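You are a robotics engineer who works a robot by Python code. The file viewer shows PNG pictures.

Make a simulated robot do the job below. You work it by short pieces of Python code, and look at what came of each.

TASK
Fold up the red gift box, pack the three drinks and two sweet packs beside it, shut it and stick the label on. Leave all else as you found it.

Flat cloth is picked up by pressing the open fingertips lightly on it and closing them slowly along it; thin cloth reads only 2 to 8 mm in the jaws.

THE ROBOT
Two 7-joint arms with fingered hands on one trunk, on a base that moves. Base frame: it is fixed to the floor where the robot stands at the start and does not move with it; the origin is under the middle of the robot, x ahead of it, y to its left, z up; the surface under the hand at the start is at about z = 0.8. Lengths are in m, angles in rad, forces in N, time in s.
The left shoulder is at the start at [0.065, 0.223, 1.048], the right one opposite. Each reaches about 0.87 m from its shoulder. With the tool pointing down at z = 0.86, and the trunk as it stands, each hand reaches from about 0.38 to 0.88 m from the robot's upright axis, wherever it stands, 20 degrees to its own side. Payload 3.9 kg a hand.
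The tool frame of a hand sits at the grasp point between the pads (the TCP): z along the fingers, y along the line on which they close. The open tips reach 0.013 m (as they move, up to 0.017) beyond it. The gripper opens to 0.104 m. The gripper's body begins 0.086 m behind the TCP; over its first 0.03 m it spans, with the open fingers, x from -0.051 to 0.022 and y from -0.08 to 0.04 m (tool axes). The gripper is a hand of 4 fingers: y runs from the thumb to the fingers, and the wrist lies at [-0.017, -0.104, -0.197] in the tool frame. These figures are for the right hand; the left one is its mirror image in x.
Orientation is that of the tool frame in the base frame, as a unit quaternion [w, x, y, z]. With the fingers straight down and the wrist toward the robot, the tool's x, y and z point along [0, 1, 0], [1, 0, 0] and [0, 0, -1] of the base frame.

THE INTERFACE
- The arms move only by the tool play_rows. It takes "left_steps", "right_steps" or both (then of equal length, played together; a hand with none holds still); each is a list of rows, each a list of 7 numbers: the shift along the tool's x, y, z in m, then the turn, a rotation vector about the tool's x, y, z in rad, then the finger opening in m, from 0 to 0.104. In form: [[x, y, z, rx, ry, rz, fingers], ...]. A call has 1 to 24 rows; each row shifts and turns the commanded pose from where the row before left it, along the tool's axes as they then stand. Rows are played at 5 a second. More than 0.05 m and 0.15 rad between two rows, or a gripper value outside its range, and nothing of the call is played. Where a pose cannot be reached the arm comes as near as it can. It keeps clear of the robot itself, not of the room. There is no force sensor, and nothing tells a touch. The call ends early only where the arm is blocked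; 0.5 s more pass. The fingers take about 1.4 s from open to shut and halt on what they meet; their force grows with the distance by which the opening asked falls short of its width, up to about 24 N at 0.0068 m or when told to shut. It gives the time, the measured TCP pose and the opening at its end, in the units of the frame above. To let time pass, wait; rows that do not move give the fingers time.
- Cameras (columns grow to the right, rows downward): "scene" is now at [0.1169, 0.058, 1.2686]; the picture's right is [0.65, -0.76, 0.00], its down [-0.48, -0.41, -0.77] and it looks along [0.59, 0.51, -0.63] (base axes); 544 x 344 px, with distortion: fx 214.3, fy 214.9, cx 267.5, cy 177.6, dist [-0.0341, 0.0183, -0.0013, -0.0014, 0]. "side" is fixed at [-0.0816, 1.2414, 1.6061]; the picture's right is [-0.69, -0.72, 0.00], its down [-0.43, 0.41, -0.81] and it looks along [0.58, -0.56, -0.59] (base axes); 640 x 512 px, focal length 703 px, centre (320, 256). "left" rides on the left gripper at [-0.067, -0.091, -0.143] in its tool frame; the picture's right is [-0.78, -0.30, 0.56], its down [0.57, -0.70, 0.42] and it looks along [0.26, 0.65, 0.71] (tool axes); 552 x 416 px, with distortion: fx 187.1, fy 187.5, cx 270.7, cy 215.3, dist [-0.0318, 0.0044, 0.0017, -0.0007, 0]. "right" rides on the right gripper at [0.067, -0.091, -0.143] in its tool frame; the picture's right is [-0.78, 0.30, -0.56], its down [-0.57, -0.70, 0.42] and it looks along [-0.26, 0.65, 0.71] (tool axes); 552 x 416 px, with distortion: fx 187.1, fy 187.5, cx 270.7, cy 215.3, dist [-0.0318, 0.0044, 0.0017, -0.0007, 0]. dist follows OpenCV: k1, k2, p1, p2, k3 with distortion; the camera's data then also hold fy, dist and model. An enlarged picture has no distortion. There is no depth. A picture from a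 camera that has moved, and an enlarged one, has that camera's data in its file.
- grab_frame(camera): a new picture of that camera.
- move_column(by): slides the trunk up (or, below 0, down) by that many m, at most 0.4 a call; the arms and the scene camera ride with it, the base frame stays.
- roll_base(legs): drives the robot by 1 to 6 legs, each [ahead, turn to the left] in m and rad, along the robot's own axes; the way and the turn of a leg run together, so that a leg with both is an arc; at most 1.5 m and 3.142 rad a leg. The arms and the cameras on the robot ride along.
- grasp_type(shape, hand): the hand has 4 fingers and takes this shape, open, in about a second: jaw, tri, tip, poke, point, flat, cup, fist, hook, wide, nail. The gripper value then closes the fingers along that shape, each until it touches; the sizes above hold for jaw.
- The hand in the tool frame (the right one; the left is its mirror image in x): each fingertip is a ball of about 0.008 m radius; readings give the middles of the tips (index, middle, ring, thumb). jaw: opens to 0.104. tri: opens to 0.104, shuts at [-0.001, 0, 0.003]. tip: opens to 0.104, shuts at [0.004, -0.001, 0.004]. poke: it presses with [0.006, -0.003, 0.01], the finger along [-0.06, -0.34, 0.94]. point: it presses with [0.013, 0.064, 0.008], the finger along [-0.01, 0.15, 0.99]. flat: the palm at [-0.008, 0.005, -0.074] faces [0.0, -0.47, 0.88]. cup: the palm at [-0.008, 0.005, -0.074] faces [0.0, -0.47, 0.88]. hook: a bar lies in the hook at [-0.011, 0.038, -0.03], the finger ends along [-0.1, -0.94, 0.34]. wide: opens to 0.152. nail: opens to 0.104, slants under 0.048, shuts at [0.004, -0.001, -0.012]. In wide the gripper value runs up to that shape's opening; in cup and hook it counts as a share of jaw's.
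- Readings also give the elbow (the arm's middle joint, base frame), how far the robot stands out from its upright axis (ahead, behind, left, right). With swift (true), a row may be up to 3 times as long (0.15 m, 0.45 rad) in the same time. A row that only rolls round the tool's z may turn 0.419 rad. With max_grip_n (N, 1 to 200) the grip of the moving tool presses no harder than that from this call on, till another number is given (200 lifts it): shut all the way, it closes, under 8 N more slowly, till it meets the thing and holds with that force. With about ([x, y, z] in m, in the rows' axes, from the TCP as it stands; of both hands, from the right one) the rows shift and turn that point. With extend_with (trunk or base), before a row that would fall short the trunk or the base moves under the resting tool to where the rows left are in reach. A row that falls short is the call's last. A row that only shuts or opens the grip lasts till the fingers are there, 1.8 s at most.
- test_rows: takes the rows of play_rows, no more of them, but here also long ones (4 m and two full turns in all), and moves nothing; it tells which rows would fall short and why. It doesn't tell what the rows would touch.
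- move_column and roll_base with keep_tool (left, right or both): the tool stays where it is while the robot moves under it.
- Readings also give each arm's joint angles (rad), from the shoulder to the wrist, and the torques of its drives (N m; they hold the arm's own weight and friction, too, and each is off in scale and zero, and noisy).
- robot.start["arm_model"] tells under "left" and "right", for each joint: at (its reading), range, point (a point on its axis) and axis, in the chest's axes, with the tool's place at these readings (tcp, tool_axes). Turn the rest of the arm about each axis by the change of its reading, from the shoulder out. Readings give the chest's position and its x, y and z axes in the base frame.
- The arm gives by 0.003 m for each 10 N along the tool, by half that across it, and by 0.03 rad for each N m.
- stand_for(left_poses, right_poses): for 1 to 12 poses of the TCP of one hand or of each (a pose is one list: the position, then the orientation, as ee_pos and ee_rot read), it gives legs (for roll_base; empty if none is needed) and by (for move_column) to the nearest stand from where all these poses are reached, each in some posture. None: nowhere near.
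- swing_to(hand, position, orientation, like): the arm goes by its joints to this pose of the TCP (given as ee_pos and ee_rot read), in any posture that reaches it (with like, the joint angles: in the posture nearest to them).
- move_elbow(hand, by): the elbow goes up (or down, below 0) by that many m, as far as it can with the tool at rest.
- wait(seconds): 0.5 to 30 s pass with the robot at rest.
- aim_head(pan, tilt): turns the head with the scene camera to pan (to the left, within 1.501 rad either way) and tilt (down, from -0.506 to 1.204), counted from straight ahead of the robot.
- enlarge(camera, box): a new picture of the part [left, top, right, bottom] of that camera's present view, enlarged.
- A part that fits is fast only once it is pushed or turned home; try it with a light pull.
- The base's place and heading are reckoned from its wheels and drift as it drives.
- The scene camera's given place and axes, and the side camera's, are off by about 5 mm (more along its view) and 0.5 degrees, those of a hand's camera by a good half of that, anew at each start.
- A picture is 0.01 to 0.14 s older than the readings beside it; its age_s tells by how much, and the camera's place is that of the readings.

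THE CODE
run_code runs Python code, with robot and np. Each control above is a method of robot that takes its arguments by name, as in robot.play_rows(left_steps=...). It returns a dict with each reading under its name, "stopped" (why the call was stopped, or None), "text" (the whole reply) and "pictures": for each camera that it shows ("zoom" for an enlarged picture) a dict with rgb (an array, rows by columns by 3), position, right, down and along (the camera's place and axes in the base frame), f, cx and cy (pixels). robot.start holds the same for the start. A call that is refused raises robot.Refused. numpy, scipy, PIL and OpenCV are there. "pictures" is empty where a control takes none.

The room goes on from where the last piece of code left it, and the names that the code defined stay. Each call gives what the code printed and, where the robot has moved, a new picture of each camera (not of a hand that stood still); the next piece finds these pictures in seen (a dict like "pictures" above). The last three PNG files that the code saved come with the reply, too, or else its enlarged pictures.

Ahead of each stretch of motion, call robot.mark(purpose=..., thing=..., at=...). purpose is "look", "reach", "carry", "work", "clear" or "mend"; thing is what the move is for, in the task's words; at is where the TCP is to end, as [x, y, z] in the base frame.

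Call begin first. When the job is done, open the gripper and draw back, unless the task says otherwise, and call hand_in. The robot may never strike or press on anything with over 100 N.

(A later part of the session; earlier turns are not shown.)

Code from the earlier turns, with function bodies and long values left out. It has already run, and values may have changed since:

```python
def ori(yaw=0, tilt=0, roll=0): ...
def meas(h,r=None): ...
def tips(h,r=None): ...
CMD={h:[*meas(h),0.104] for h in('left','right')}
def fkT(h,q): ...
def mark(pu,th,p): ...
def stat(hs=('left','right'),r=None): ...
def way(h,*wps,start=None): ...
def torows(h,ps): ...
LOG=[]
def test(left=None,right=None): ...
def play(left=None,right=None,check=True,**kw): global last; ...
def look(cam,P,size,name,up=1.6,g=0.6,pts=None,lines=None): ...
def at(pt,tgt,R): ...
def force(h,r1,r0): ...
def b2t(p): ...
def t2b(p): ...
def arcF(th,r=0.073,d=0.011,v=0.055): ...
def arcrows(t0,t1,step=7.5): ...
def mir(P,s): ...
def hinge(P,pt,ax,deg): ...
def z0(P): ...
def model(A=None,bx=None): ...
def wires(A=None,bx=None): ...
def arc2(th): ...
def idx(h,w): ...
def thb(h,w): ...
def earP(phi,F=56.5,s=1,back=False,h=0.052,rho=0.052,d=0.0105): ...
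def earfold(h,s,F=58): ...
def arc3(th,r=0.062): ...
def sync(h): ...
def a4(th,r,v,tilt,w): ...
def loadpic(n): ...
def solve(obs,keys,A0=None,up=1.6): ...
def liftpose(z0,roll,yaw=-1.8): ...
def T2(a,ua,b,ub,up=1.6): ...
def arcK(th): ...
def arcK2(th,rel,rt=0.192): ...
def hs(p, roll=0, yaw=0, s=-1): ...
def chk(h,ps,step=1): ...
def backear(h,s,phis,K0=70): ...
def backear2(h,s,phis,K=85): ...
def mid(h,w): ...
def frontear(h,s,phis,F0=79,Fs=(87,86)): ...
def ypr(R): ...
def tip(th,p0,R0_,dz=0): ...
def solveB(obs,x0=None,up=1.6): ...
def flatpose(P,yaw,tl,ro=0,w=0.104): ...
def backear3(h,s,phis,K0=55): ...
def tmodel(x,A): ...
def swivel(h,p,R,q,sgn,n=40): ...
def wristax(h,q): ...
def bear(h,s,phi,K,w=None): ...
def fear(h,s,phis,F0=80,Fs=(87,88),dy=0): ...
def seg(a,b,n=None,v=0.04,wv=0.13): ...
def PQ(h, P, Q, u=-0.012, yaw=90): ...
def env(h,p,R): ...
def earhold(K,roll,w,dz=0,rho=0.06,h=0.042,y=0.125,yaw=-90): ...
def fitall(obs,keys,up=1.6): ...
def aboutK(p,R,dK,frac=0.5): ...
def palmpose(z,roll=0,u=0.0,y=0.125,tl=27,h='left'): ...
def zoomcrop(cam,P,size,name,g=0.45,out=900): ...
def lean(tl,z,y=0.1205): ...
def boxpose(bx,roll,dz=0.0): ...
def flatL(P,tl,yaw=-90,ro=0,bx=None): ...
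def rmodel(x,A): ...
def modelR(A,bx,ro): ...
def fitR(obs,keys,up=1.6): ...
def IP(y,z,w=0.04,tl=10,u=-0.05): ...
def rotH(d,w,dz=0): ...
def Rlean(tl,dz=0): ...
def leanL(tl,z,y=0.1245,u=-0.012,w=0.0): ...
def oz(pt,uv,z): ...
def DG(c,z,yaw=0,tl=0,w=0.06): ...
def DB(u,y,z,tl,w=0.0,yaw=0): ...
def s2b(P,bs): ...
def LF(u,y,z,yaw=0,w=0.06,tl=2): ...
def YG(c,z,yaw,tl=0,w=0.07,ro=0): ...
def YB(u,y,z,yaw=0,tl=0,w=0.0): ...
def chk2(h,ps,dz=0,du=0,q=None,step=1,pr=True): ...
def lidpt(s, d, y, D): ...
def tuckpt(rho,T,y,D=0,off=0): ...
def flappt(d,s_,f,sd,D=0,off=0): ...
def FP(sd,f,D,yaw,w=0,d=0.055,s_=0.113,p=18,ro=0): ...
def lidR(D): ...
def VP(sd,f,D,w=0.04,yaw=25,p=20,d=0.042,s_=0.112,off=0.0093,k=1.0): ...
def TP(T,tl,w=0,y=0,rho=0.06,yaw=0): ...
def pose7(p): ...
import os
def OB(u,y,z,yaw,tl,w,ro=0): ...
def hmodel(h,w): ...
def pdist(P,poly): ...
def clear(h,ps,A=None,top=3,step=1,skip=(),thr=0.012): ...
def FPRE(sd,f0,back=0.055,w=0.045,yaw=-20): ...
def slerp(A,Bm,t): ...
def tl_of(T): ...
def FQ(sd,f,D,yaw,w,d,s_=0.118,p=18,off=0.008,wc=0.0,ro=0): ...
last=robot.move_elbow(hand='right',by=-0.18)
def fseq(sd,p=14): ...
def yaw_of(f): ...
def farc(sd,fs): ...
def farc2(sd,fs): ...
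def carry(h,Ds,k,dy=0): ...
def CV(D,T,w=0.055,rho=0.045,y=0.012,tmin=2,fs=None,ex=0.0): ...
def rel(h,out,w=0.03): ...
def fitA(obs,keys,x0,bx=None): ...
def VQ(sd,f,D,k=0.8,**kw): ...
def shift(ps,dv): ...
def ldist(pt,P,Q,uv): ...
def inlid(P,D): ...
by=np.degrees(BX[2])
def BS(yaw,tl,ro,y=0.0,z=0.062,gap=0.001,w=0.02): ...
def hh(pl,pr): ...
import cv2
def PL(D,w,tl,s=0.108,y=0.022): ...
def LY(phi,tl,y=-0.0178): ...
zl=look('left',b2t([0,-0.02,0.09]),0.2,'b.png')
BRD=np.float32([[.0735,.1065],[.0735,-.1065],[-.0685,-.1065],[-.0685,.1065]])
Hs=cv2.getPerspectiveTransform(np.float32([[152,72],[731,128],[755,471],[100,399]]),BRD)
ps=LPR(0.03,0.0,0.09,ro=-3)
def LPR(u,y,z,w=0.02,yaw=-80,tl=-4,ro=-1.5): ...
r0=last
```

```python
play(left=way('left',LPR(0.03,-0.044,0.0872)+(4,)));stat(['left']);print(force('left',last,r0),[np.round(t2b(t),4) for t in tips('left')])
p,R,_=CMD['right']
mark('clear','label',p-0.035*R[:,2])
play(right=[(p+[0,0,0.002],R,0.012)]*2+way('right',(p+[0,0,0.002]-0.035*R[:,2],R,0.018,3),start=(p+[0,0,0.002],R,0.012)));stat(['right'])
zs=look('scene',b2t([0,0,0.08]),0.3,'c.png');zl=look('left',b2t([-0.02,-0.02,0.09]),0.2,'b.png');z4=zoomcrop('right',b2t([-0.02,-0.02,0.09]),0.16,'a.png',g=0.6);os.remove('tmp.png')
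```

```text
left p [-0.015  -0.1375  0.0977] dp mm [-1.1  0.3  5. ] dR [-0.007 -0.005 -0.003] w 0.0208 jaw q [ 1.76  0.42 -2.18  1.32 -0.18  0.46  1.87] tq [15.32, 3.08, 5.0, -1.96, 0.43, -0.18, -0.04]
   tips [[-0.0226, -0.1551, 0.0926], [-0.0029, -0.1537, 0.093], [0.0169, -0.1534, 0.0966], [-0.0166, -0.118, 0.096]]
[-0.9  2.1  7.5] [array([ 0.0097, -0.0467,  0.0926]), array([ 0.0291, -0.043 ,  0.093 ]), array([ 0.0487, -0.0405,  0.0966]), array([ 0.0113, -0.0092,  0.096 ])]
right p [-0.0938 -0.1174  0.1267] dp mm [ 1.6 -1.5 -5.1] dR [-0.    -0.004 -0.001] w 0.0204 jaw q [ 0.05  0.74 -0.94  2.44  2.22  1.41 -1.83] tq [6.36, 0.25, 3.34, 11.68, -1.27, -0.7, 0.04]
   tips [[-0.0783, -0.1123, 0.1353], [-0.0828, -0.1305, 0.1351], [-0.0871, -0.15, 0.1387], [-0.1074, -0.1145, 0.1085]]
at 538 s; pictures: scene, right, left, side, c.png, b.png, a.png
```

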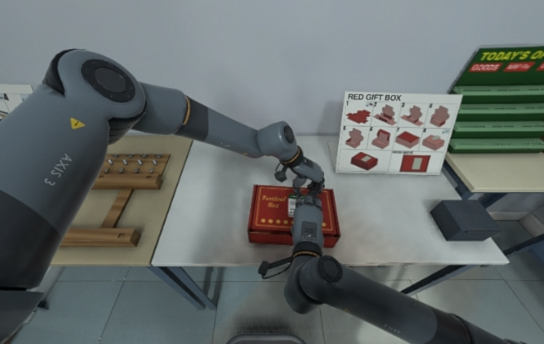

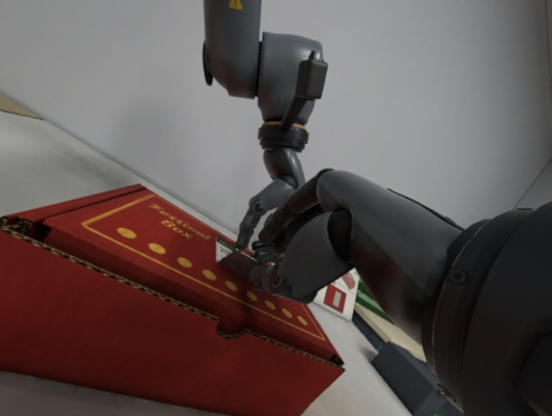

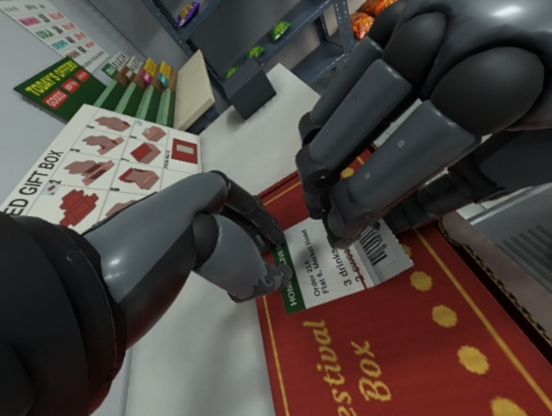

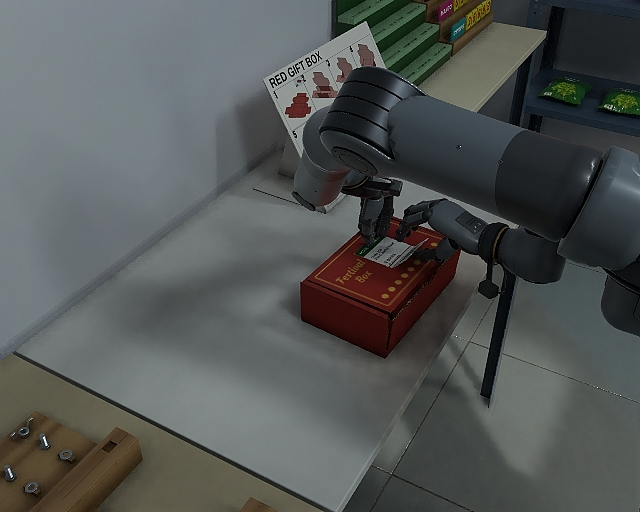

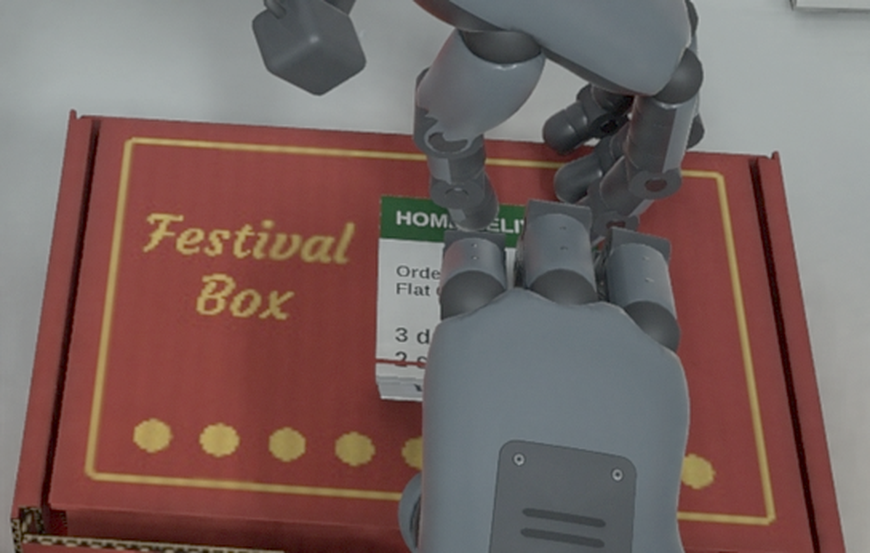

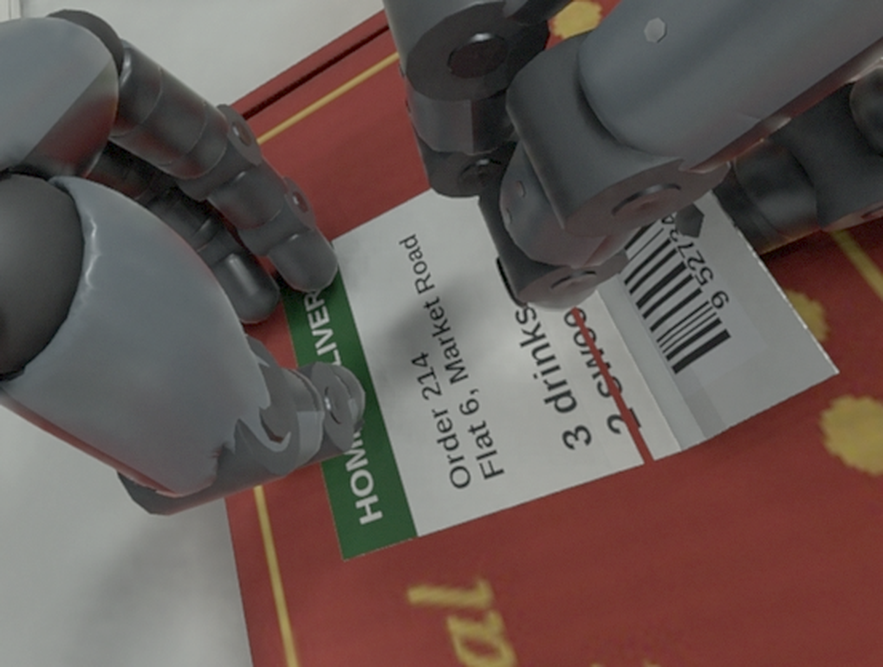

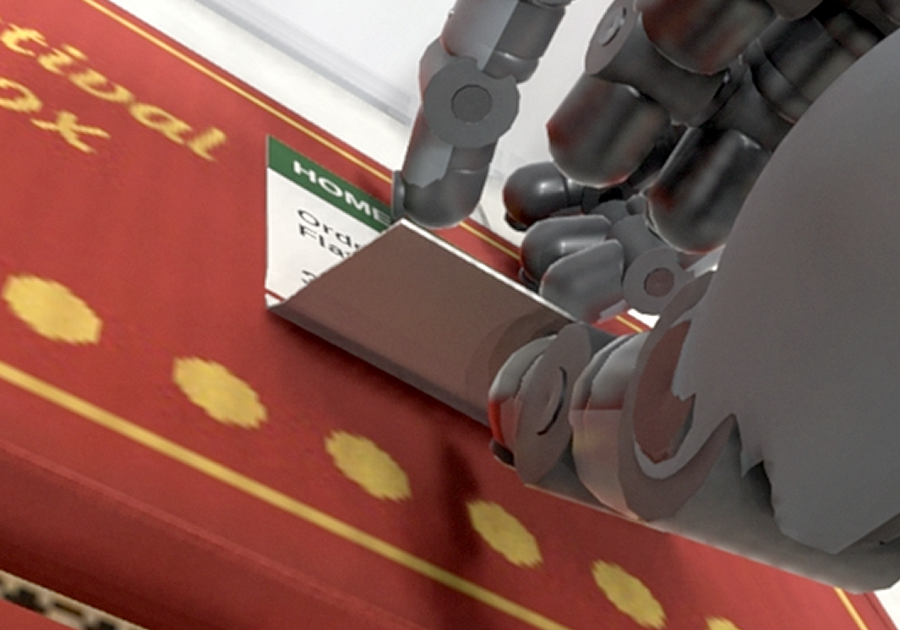

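```python
print(force('right',last,LOG[-2]),force('left',last,LOG[-2]));stat()
for r in LOG[-4:]:print(r['right_width'],r['right_fingertips'],r['right_joint torques'])
tt=tips('right')[3]
z4=zoomcrop('right',tt+[0.005,0,0],0.07,'a.png',g=0.5);z5=zoomcrop('left',tt+[0.005,0,0],0.07,'b.png',g=0.6);z2=zoomcrop('side',tt+[0.02,0,-0.01],0.18,'c.png',g=0.5);os.remove('tmp.png')
```

```text
[10.1 -0.9 -8.2] [-3.7 -3.2  6.5]
left p [-0.0176 -0.1416  0.1013] dp mm [-3.6 -3.8  8.6] dR [-0.016  0.    -0.005] w 0.0201 jaw q [ 1.76  0.43 -2.18  1.32 -0.17  0.46  1.86] tq [12.92, 4.71, 1.08, -2.99, -0.38, -0.8, -0.31]
   tips [[-0.0247, -0.1595, 0.0961], [-0.0054, -0.1608, 0.0963], [0.0143, -0.1575, 0.1002], [-0.0191, -0.1221, 0.0995]]
right p [-0.0938 -0.1174  0.1267] dp mm [ 1.6 -1.5 -5.1] dR [-0.    -0.004 -0.001] w 0.0204 jaw q [ 0.05  0.74 -0.94  2.44  2.22  1.41 -1.83] tq [6.36, 0.25, 3.34, 11.68, -1.27, -0.7, 0.04]
   tips [[-0.0783, -0.1123, 0.1353], [-0.0828, -0.1305, 0.1351], [-0.0871, -0.15, 0.1387], [-0.1074, -0.1145, 0.1085]]
0.0 [[0.0066, 0.0044, 0.0038], [-0.0113, 0.005, 0.0032], [-0.0302, 0.0042, -0.0003], [0.0004, -0.0072, 0.0019]] [6.07, 1.34, 5.26, 6.39, -0.66, -0.18, 0.02]
0.0 [[0.0066, 0.0044, 0.0038], [-0.0113, 0.005, 0.0032], [-0.0303, 0.0047, -0.0007], [0.0004, -0.0072, 0.0019]] [5.92, 0.96, 4.39, 7.49, -0.86, 0.07, -0.03]
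0.0 [[0.0066, 0.0044, 0.0038], [-0.0113, 0.005, 0.0032], [-0.0293, 0.0061, 0.0], [-0.0004, -0.0072, 0.0025]] [6.31, 1.44, 5.01, 7.39, -0.72, -0.32, 0.15]
0.0204 [[0.0078, 0.0162, 0.0041], [-0.0109, 0.0152, 0.0034], [-0.0309, 0.0173, 0.0004], [0.0004, -0.0227, 0.0029]] [6.36, 0.25, 3.34, 11.68, -1.27, -0.7, 0.04]
at 538 s; pictures: a.png, b.png, c.png
```

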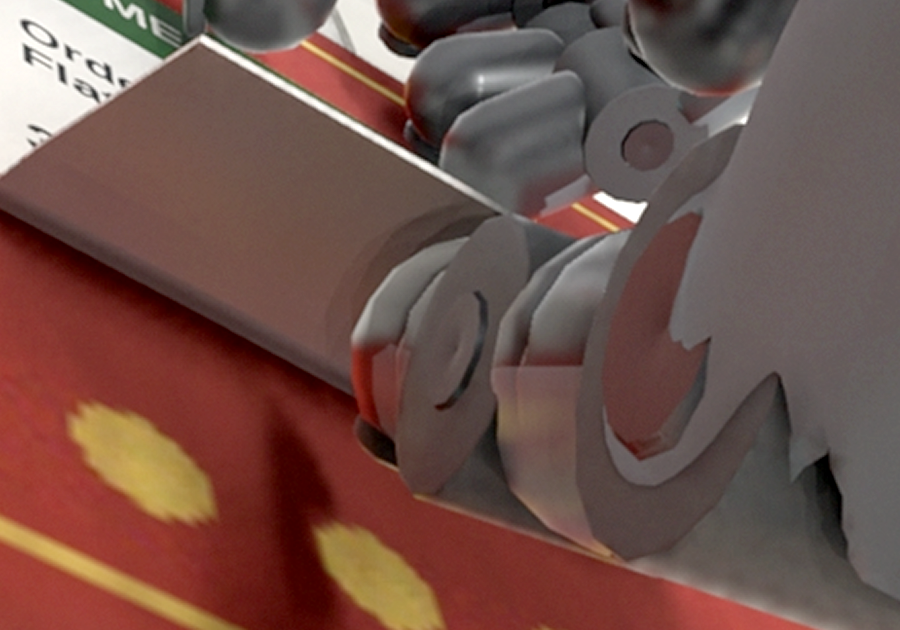

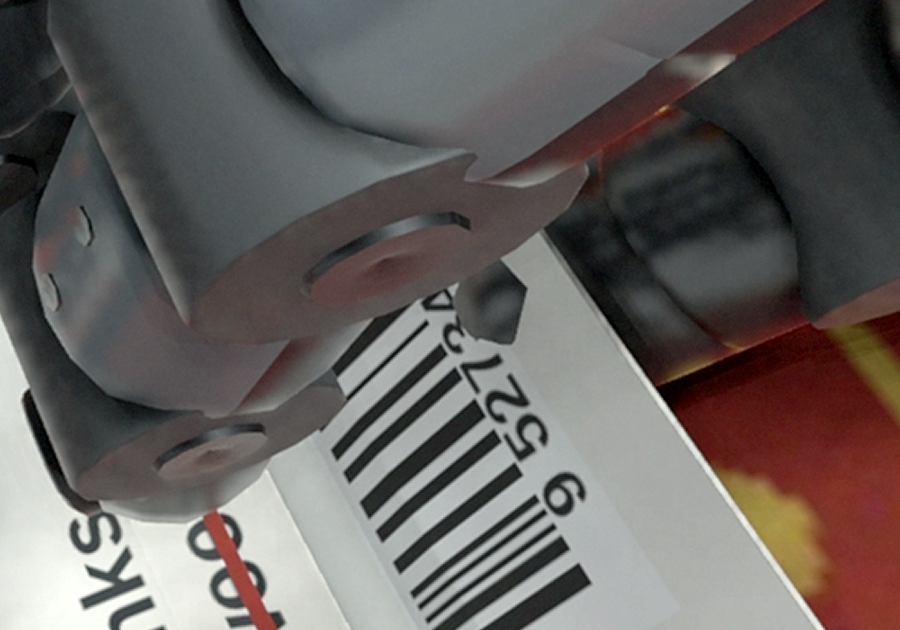

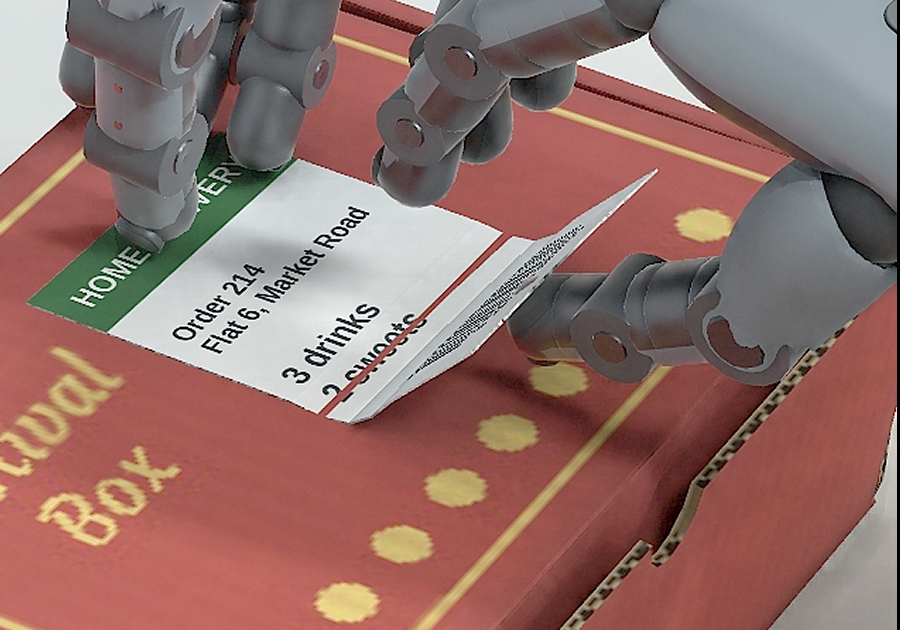

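```python
p,R,_=CMD['right'];tg=(p+[0.014,-0.001,0.002],R,0.05)
mL=(*meas('left'),0.02);print(hh(mL,tg),hh(mL,CMD['right']))
ps=[(p+[0.005,0,-0.003],R,0.018)]+way('right',tg+(3,),start=(p+[0.005,0,-0.003],R,0.018))+[tg]
test(right=ps)
assert hh(mL,tg)[0]>0.003
mark('mend','label, freeing it from the thumb',tg[0])
play(right=ps,max_grip_n=200);stat();print(force('right',last,LOG[-3]))
tt=tips('right')[3]
z4=zoomcrop('right',tt+[0.005,0,0],0.1,'a.png',g=0.5);z5=zoomcrop('left',tt+[0.02,0,0],0.12,'b.png',g=0.6);z2=zoomcrop('side',tt+[0.02,0,-0.01],0.18,'c.png',g=0.5);os.remove('tmp.png')
```

```text
(np.float64(0.016), 'tmcp', 'itip') (np.float64(0.037), 'cam', 'iprox')
right every row is in reach
right fingertips at the last pose, as now bent (base frame): [[0.53, 0.491, 0.941], [0.531, 0.473, 0.942], [0.532, 0.452, 0.945], [0.502, 0.48, 0.914]]
left p [-0.0167 -0.142   0.1003] dp mm [-2.7 -4.3  7.6] dR [-0.013 -0.006 -0.009] w 0.0222 jaw q [ 1.75  0.42 -2.18  1.32 -0.18  0.46  1.86] tq [14.76, 5.06, 1.6, -2.17, -0.17, 0.03, -0.06]
   tips [[-0.0247, -0.1617, 0.095], [-0.0052, -0.1601, 0.0951], [0.0151, -0.1582, 0.0994], [-0.0181, -0.1226, 0.0985]]
right p [-0.0831 -0.1169  0.1335] dp mm [-1.7  0.  -0.3] dR [ 0.003 -0.002  0.002] w 0.0541 jaw q [ 0.07  0.73 -0.91  2.43  2.26  1.4  -1.85] tq [5.23, 1.23, 3.37, 6.53, -0.52, -0.57, 0.08]
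   tips [[-0.0558, -0.1111, 0.1537], [-0.0589, -0.1331, 0.1546], [-0.0655, -0.1525, 0.1568], [-0.1093, -0.1126, 0.1043]]
[-0.5 -1.3  2.3]
at 539 s; pictures: scene, right, side, a.png, b.png, c.png
```

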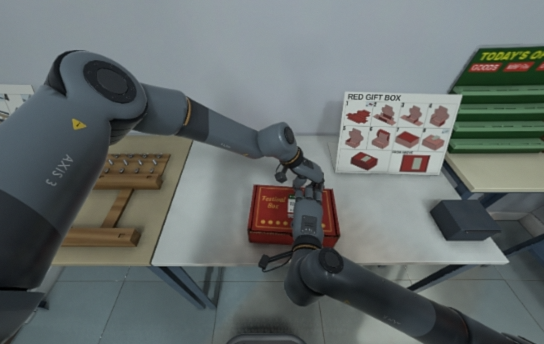

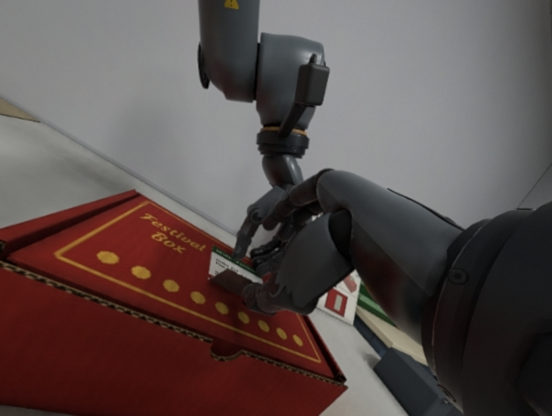

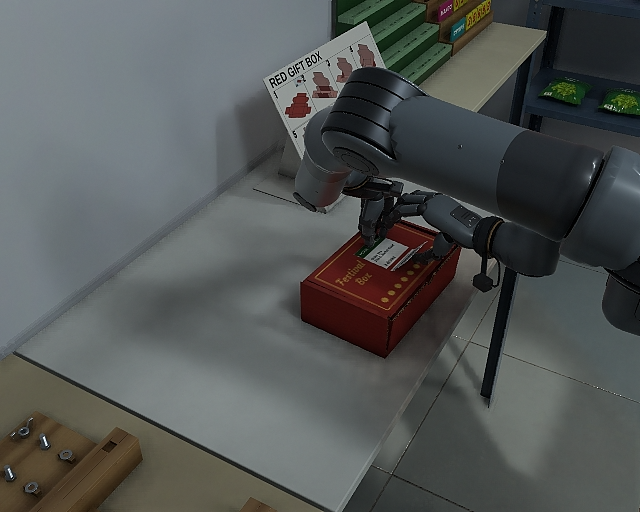

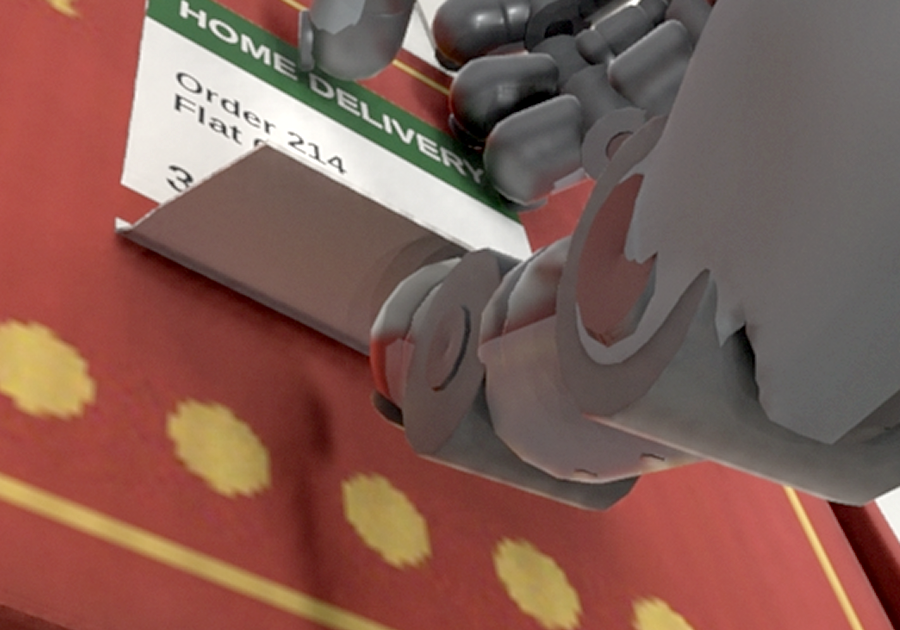

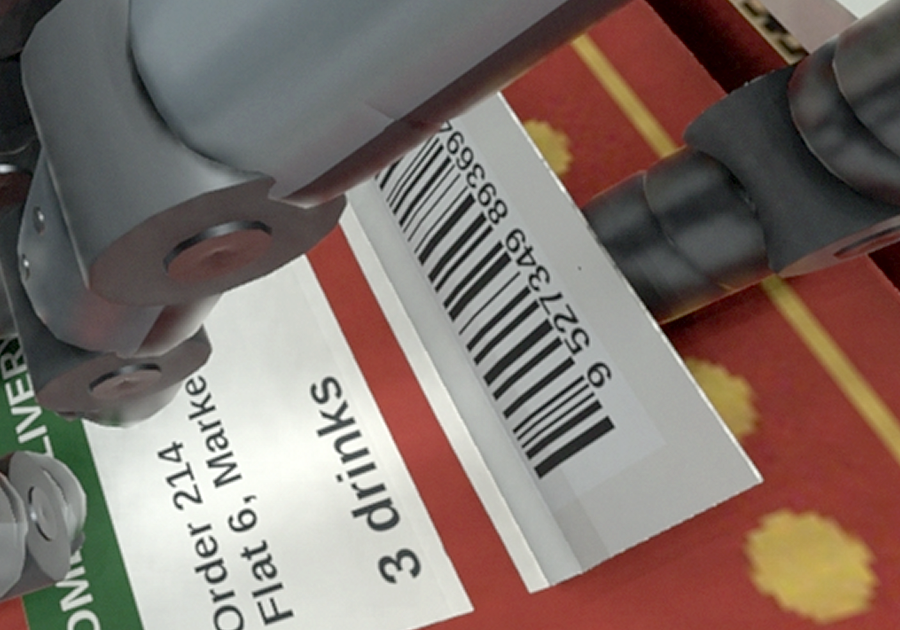

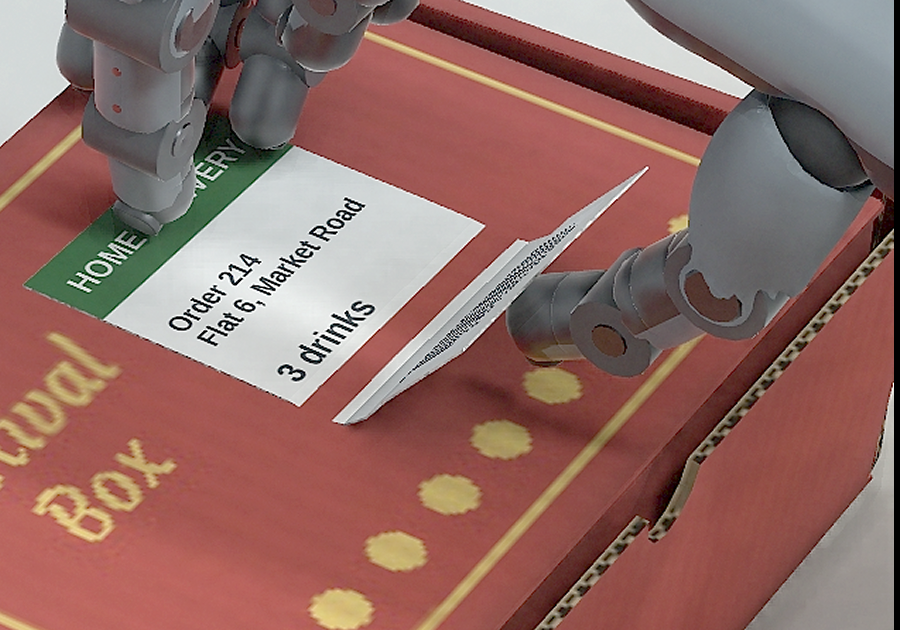

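```python
p,R,w=CMD['right'];r1=last
play(right=way('right',(p+[-0.008,0.001,0.002],R,w,2)));stat(['right']);print(force('right',last,r1))
z4=zoomcrop('right',tt+[0.005,0,0],0.1,'a.png',g=0.5);z5=zoomcrop('left',tt+[0.02,0,0],0.12,'b.png',g=0.6);z2=zoomcrop('side',tt+[0.02,0,-0.01],0.18,'c.png',g=0.5);os.remove('tmp.png')
```

```text
right p [-0.0897 -0.1157  0.1337] dp mm [-0.3  0.2 -2.1] dR [ 0.004 -0.001  0.002] w 0.0507 jaw q [ 0.06  0.74 -0.92  2.44  2.24  1.41 -1.85] tq [5.66, 1.89, 3.72, 7.5, -0.9, -0.28, 0.06]
   tips [[-0.0624, -0.1099, 0.1539], [-0.0655, -0.1319, 0.1548], [-0.0721, -0.1514, 0.157], [-0.1119, -0.1114, 0.1078]]
[ 2.4  1.8 -2.7]
at 540 s; pictures: scene, right, side, a.png, b.png, c.png
```

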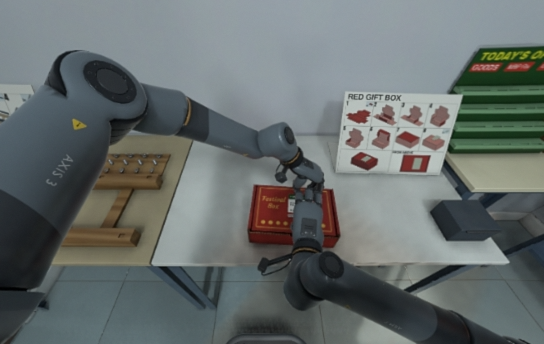

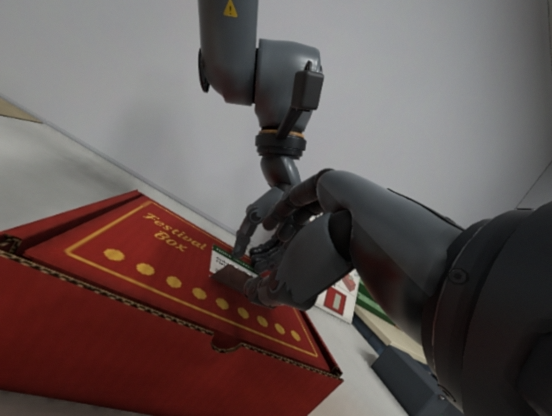

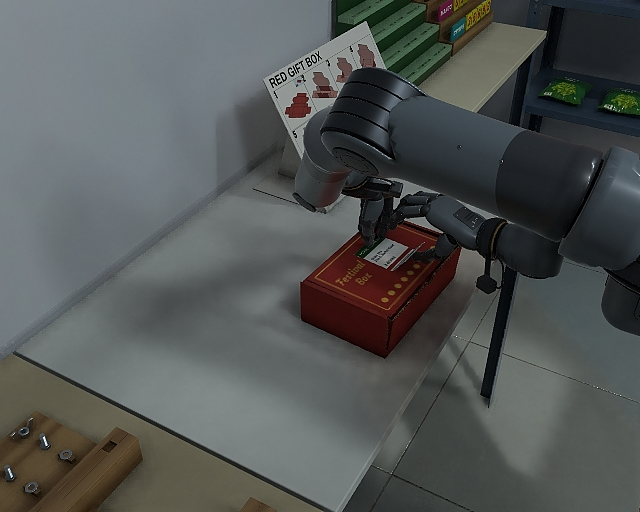

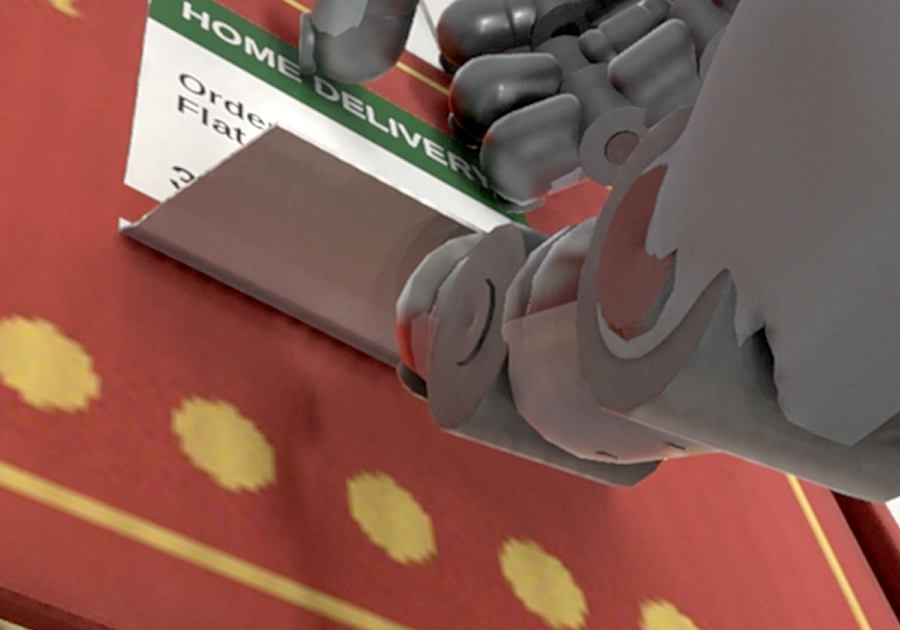

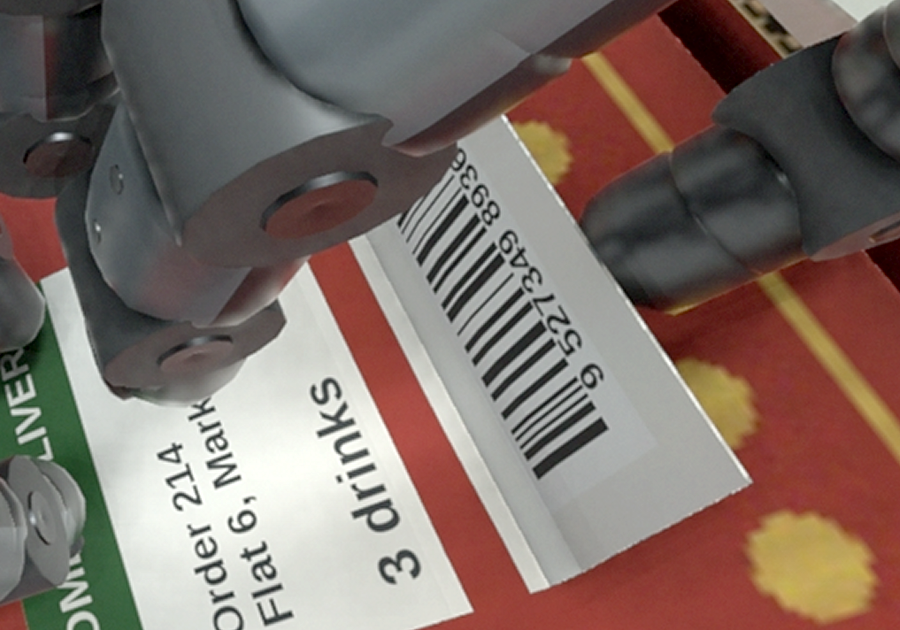

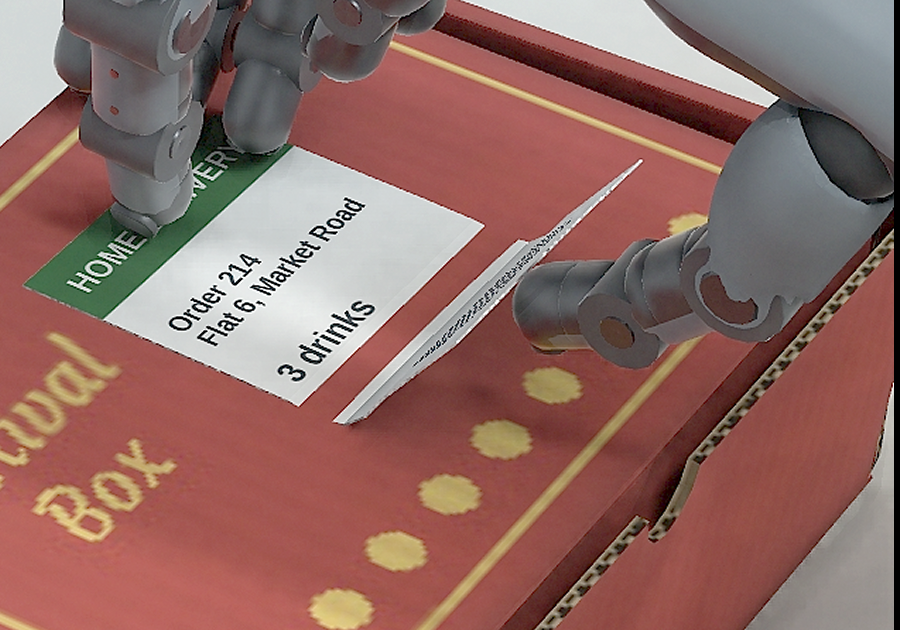

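```python
p,R,w=CMD['right'];r1=last
ps=way('right',(p+[-0.012,-0.002,0.001],R,w,2),(p+[-0.022,-0.012,0.002],R,w,1));test(right=ps);chk2('right',ps)
mark('clear','label',ps[-1][0])
play(right=ps);stat(['right']);print(force('right',last,r1))
z5=zoomcrop('left',tt+[0.02,0,0],0.14,'b.png',g=0.6);z2=zoomcrop('side',tt+[0.02,0,-0.01],0.22,'c.png',g=0.5);os.remove('tmp.png')
```

```text
right every row is in reach
right fingertips at the last pose, as now bent (base frame): [[0.515, 0.475, 0.956], [0.518, 0.455, 0.957], [0.518, 0.434, 0.96], [0.469, 0.46, 0.911]]
[-0.095 -0.117  0.136] [-0.06  0.67 -0.86  2.46  2.19  1.33 -1.91] e 0.0 mg 0.05 3 elb [-0.47 -0.41  0.19] wr [-0.31 -0.1   0.2 ]
[-0.101 -0.118  0.137] [-0.14  0.63 -0.82  2.48  2.15  1.26 -1.95] e 0.0 mg 0.04 3 elb [-0.49 -0.4   0.18] wr [-0.31 -0.1   0.2 ]
[-0.111 -0.128  0.138] [-0.22  0.64 -0.79  2.51  2.13  1.21 -1.95] e 0.0 mg 0.0 3 elb [-0.52 -0.4   0.19] wr [-0.32 -0.11  0.2 ]
right p [-0.1112 -0.1297  0.1376] dp mm [ 0.2 -1.8 -0.2] dR [ 0.002 -0.     0.008] w 0.0507 jaw q [ 0.41  0.94 -1.23  2.52  2.37  1.7  -1.63] tq [8.2, 2.76, 5.25, 5.76, -1.08, 0.01, -0.11]
   tips [[-0.0839, -0.1237, 0.1578], [-0.0869, -0.1457, 0.1587], [-0.0933, -0.1652, 0.1609], [-0.1334, -0.1255, 0.1117]]
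[-6.   1.2  1.4]
at 542 s; pictures: scene, right, side, b.png, c.png
```

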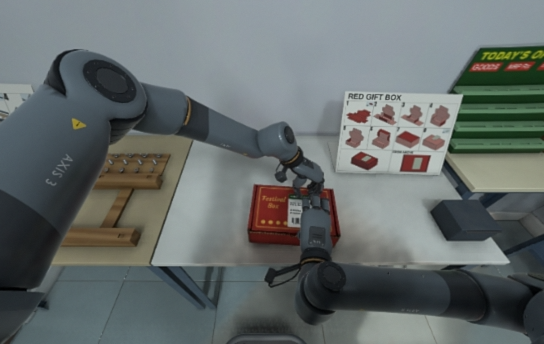

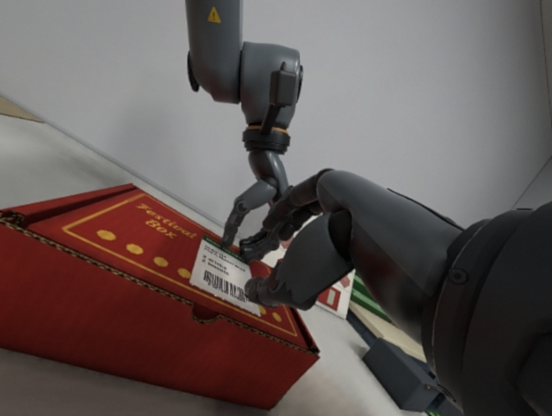

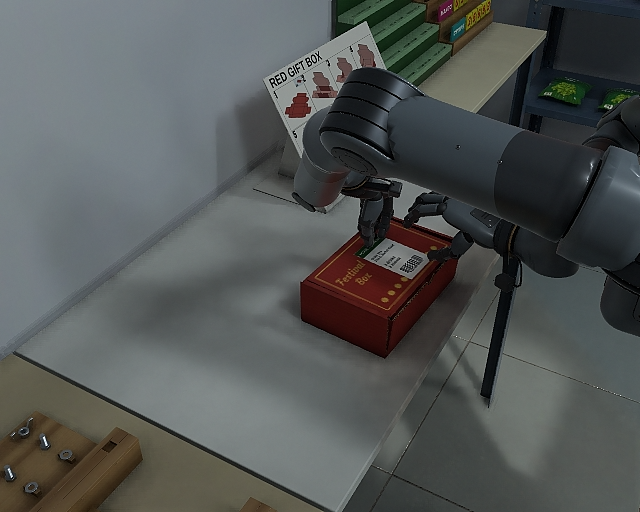

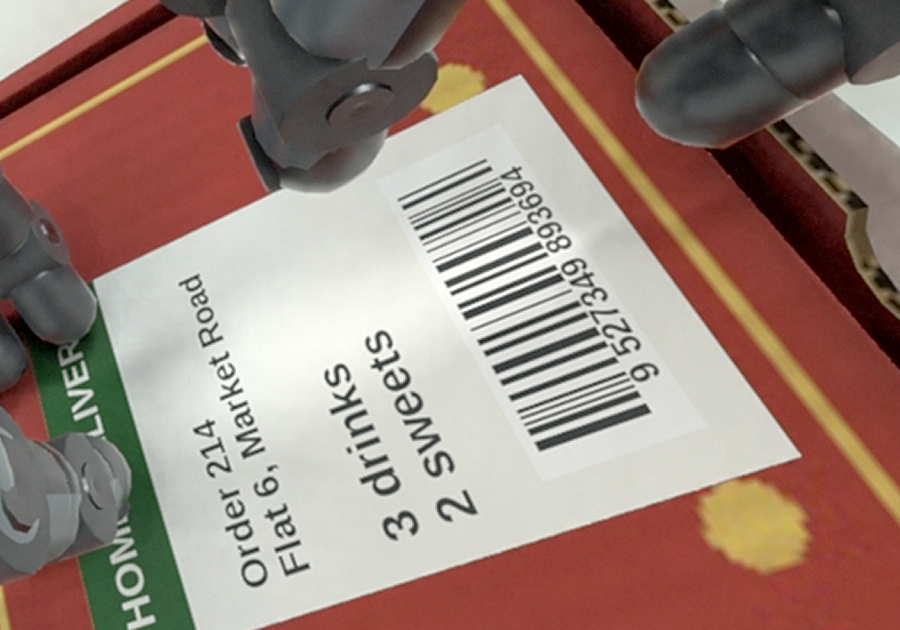

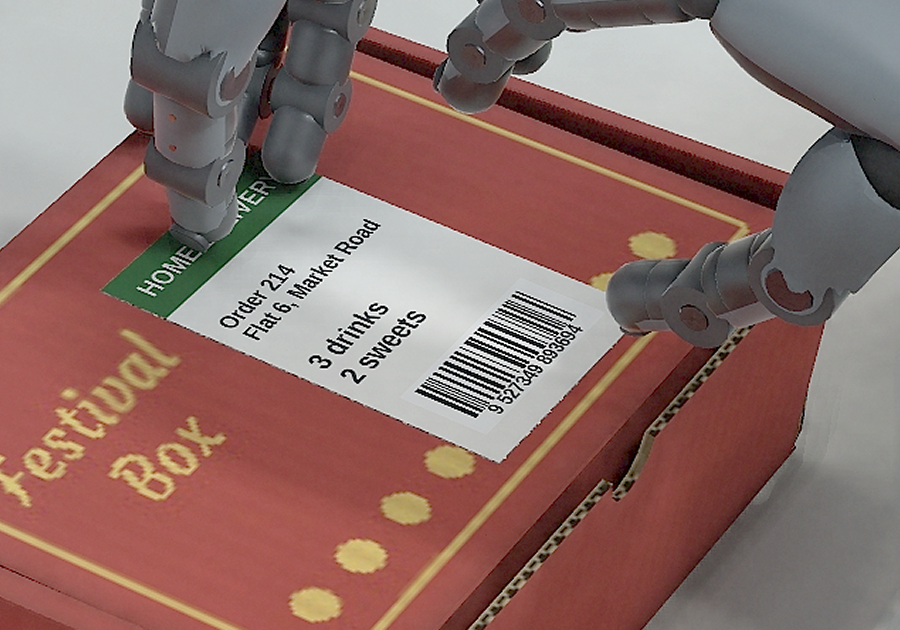

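```python
a=look('side',b2t([-0.03,0.03,0.05]),0.36,'a.png',lines=wires())
```

```text
at 542 s; pictures: a.png
```

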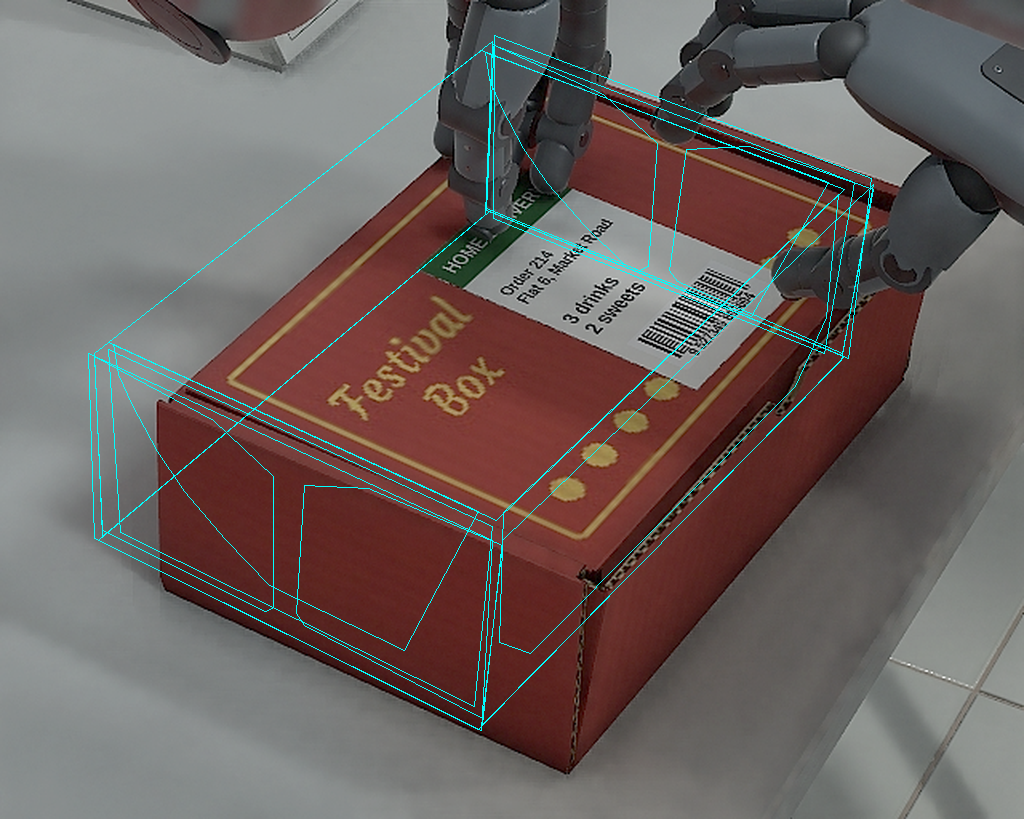

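```python
obs=[(a,(0.083,0.1288,0),(165,589)),(a,(-0.083,0.1288,0),(568,773)),(a,(0.083,0.1288,0.086),(157,401)),(a,(-0.083,-0.1265,0),(903,380))]
x,res=solveB(obs);print(x,res);BX=list(x);by=np.degrees(BX[2])
print('label corners',[np.round(t2b(oz(a,uv,0.084)),4).tolist() for uv in((423,272),(697,390),(573,189))],'L tips',[np.round(t2b(t),4).tolist() for t in tips('left')],t2b(CMD['left'][0]))
p,R,w=CMD['right']
pR=way('right',(p+[0.004,-0.03,0.004],ori(by-2,54),0.05),(p+[0.0,-0.11,0.012],ori(0,62),0.06),(np.array([-0.13,-0.36,0.17]),ori(5,60),0.09),(np.array([-0.14,-0.42,0.19]),ori(8,55),0.104))
test(right=pR);q,o=chk2('right',pR,pr=False);print(np.round(o.T,3));clear('right',pR,top=2,thr=0.02)
pL=way('left',LPR(0.028,-0.044,0.0872),LPR(-0.036,-0.044,0.0855)+(5,),LPR(-0.036,0.002,0.0855)+(4,))
test(left=pL);_=chk2('left',pL,step=4);print([hh(pL[0],x) for x in pR[:4]],hh(pL[5],pR[-1]))
```

```text
[-0.0552 -0.103  -0.0701] [-4.   0.1  3.7  1.8  0.  -3.6  0.   0.8]
label corners [[0.0475, 0.0151, 0.084], [-0.0655, 0.0213, 0.084], [0.0288, -0.0599, 0.084]] L tips [[0.0374, -0.0559, 0.0939], [0.0555, -0.052, 0.0936], [0.0755, -0.0505, 0.0976], [0.0397, -0.0175, 0.0968]] [ 0.0436 -0.0318  0.0927]
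right every row is in reach
right fingertips at the last pose, as now bent (base frame): [[0.564, 0.193, 1.013], [0.574, 0.174, 1.013], [0.579, 0.154, 1.016], [0.533, 0.168, 0.959]]
[[0.004 0.001 0.008 0.007 0.    0.003 0.002 0.    0.    0.    0.   ]
 [0.    0.    0.    0.    0.008 0.    0.    0.011 0.039 0.045 0.068]]
0 [-0.051 -0.044  0.14 ] 0.05 [(18.5, 'ttip', 'lid'), (19.2, 'ttip', 'tuck')] low 0.104
1 [-0.048 -0.058  0.142] 0.05 [(19.0, 'ttip', 'lid')] low 0.104
2 [-0.048 -0.085  0.144] 0.053 [(19.5, 'ttip', 'lid')] low 0.105
3 [-0.047 -0.112  0.147] 0.057 [(19.9, 'ttip', 'lid')] low 0.105
4 [-0.047 -0.139  0.15 ] 0.06 [] low 0.1
5 [-0.049 -0.169  0.155] 0.068 [] low 0.107
6 [-0.052 -0.2    0.16 ] 0.075 [] low 0.109
7 [-0.054 -0.231  0.165] 0.082 [] low 0.111
8 [-0.057 -0.262  0.17 ] 0.09 [] low 0.113
9 [-0.06  -0.292  0.18 ] 0.097 [] low 0.121
10 [-0.062 -0.322  0.19 ] 0.104 [] low 0.13
left every row is in reach
left fingertips at the last pose, as now bent (base frame): [[0.484, 0.488, 0.887], [0.501, 0.497, 0.887], [0.52, 0.503, 0.89], [0.477, 0.526, 0.891]]
[-0.043 -0.132  0.093] [ 1.77  0.48 -2.18  1.46 -0.29  0.36  2.  ] e 0.0 mg 0.39 2 elb [-0.16  0.21  0.5 ] wr [-0.03 -0.04  0.3 ]
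[-0.094 -0.129  0.091] [ 1.81  0.53 -2.19  1.64 -0.42  0.24  2.15] e 0.0 mg 0.38 2 elb [-0.17  0.22  0.51] wr [-0.08 -0.04  0.29]
[-0.104 -0.094  0.091] [ 1.81  0.63 -2.22  1.75 -0.42  0.2   2.08] e 0.0 mg 0.34 2 elb [-0.17  0.25  0.52] wr [-0.09 -0.    0.29]
[-0.104 -0.082  0.091] [ 1.8   0.67 -2.22  1.77 -0.45  0.21  2.08] e 0.0 mg 0.34 2 elb [-0.17  0.26  0.52] wr [-0.09  0.01  0.29]
[(np.float64(0.018), 'imcp', 'mtip'), (np.float64(0.015), 'imcp', 'itip'), (np.float64(0.018), 'imcp', 'itip'), (np.float64(0.035), 'imcp', 'itip')] (np.float64(0.235), 'imcp', 'itip')
at 542 s; pictures: scene, side
```

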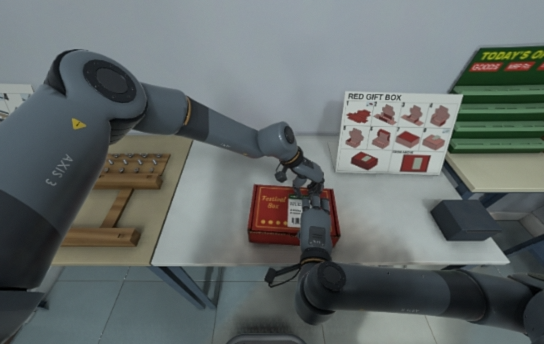

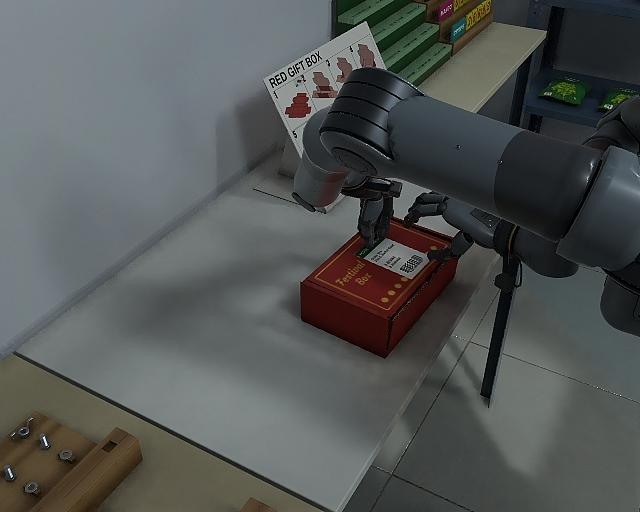

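```python
pR=way('right',(p+[0.005,-0.012,0.002],ori(by-3,60),0.05),(p+[0.008,-0.07,0.004],ori(-4,70),0.05),(p+[0.012,-0.16,0.008],ori(0,72),0.07),(np.array([-0.10,-0.44,0.16]),ori(5,66),0.104))
test(right=pR);q,o=chk2('right',pR,pr=False);print(np.round(o.T,3));clear('right',pR,top=2,thr=0.02);print([hh((*meas('left'),0.02),x)[0] for x in pR[:6]])
assert o[1:,1].min()>0.03
mark('clear','label and box',pR[-1][0])
play(right=pR);stat(['right'])
pL=way('left',LPR(0.028,-0.043,0.0872),LPR(-0.038,-0.042,0.0845)+(5,),LPR(-0.038,0.002,0.0845)+(4,))
mark('work','label, rubbing it down',pL[-1][0]);r0=last
play(left=pL);stat(['left']);print([np.round(t2b(t),4).tolist() for t in tips('left')])
zs=look('scene',b2t([0,0,0.08]),0.3,'c.png');a=look('side',b2t([-0.0,0.03,0.05]),0.36,'a.png')
```

```text
right every row is in reach
right fingertips at the last pose, as now bent (base frame): [[0.605, 0.183, 0.986], [0.613, 0.164, 0.987], [0.617, 0.143, 0.989], [0.583, 0.163, 0.926]]
[[0.    0.    0.    0.    0.    0.    0.    0.    0.    0.    0.    0.   ]
 [0.019 0.049 0.09  0.113 0.158 0.157 0.17  0.195 0.202 0.23  0.275 0.338]]
0 [-0.052 -0.033  0.138] 0.05 [(16.9, 'ttip', 'lid'), (17.6, 'ttip', 'tuck')] low 0.102
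1 [-0.05  -0.037  0.139] 0.05 [(16.0, 'ttip', 'lid'), (18.0, 'ttip', 'tuck')] low 0.101
2 [-0.048 -0.04   0.14 ] 0.05 [(15.3, 'ttip', 'lid'), (16.3, 'tip_', 'front')] low 0.098
3 [-0.045 -0.069  0.141] 0.05 [(13.2, 'tip_', 'front'), (14.6, 'tip_', 'lid')] low 0.08
4 [-0.041 -0.098  0.142] 0.05 [(11.4, 'tip_', 'lid'), (11.4, 'tip_', 'tuck')] low 0.061
5 [-0.038 -0.128  0.143] 0.057 [(9.3, 'tip_', 'outerR'), (10.5, 'tip_', 'innerR')] low 0.06
6 [-0.035 -0.158  0.144] 0.063 [] low 0.059
7 [-0.031 -0.188  0.146] 0.07 [] low 0.058
8 [-0.029 -0.225  0.149] 0.079 [] low 0.067
9 [-0.026 -0.263  0.153] 0.087 [] low 0.076
10 [-0.024 -0.301  0.156] 0.096 [] low 0.086
11 [-0.021 -0.339  0.16 ] 0.104 [] low 0.095
[np.float64(0.04), np.float64(0.044), np.float64(0.047), np.float64(0.043), np.float64(0.046), np.float64(0.058)]
right p [-0.1001 -0.4377  0.16  ] dp mm [-0.1  2.3 -0. ] dR [ 0.001 -0.002  0.002] w 0.1028 jaw q [ 0.31  1.8  -1.46  2.21  1.67  1.42 -0.4 ] tq [4.63, 11.69, 4.39, 2.12, -0.54, 1.05, 0.04]
   tips [[-0.0752, -0.4231, 0.2115], [-0.0711, -0.4455, 0.2124], [-0.0729, -0.4707, 0.2138], [-0.1239, -0.4396, 0.1045]]
left p [-0.1081 -0.088   0.0987] dp mm [-2.4 -6.1  8.7] dR [-0.016 -0.01  -0.006] w 0.0201 jaw q [ 1.85  0.66 -2.25  1.82 -0.28  0.17  1.93] tq [10.73, 2.89, -2.01, -0.21, -0.31, 0.94, 0.0]
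   tips [[-0.1137, -0.107, 0.094], [-0.0953, -0.1047, 0.0935], [-0.0755, -0.1025, 0.0979], [-0.1105, -0.0686, 0.0968]]
[[-0.0581, -0.0081, 0.094], [-0.0399, -0.0045, 0.0935], [-0.0203, -0.001, 0.0979], [-0.0575, 0.0304, 0.0968]]
at 547 s; pictures: scene, right, left, side, c.png, a.png
```

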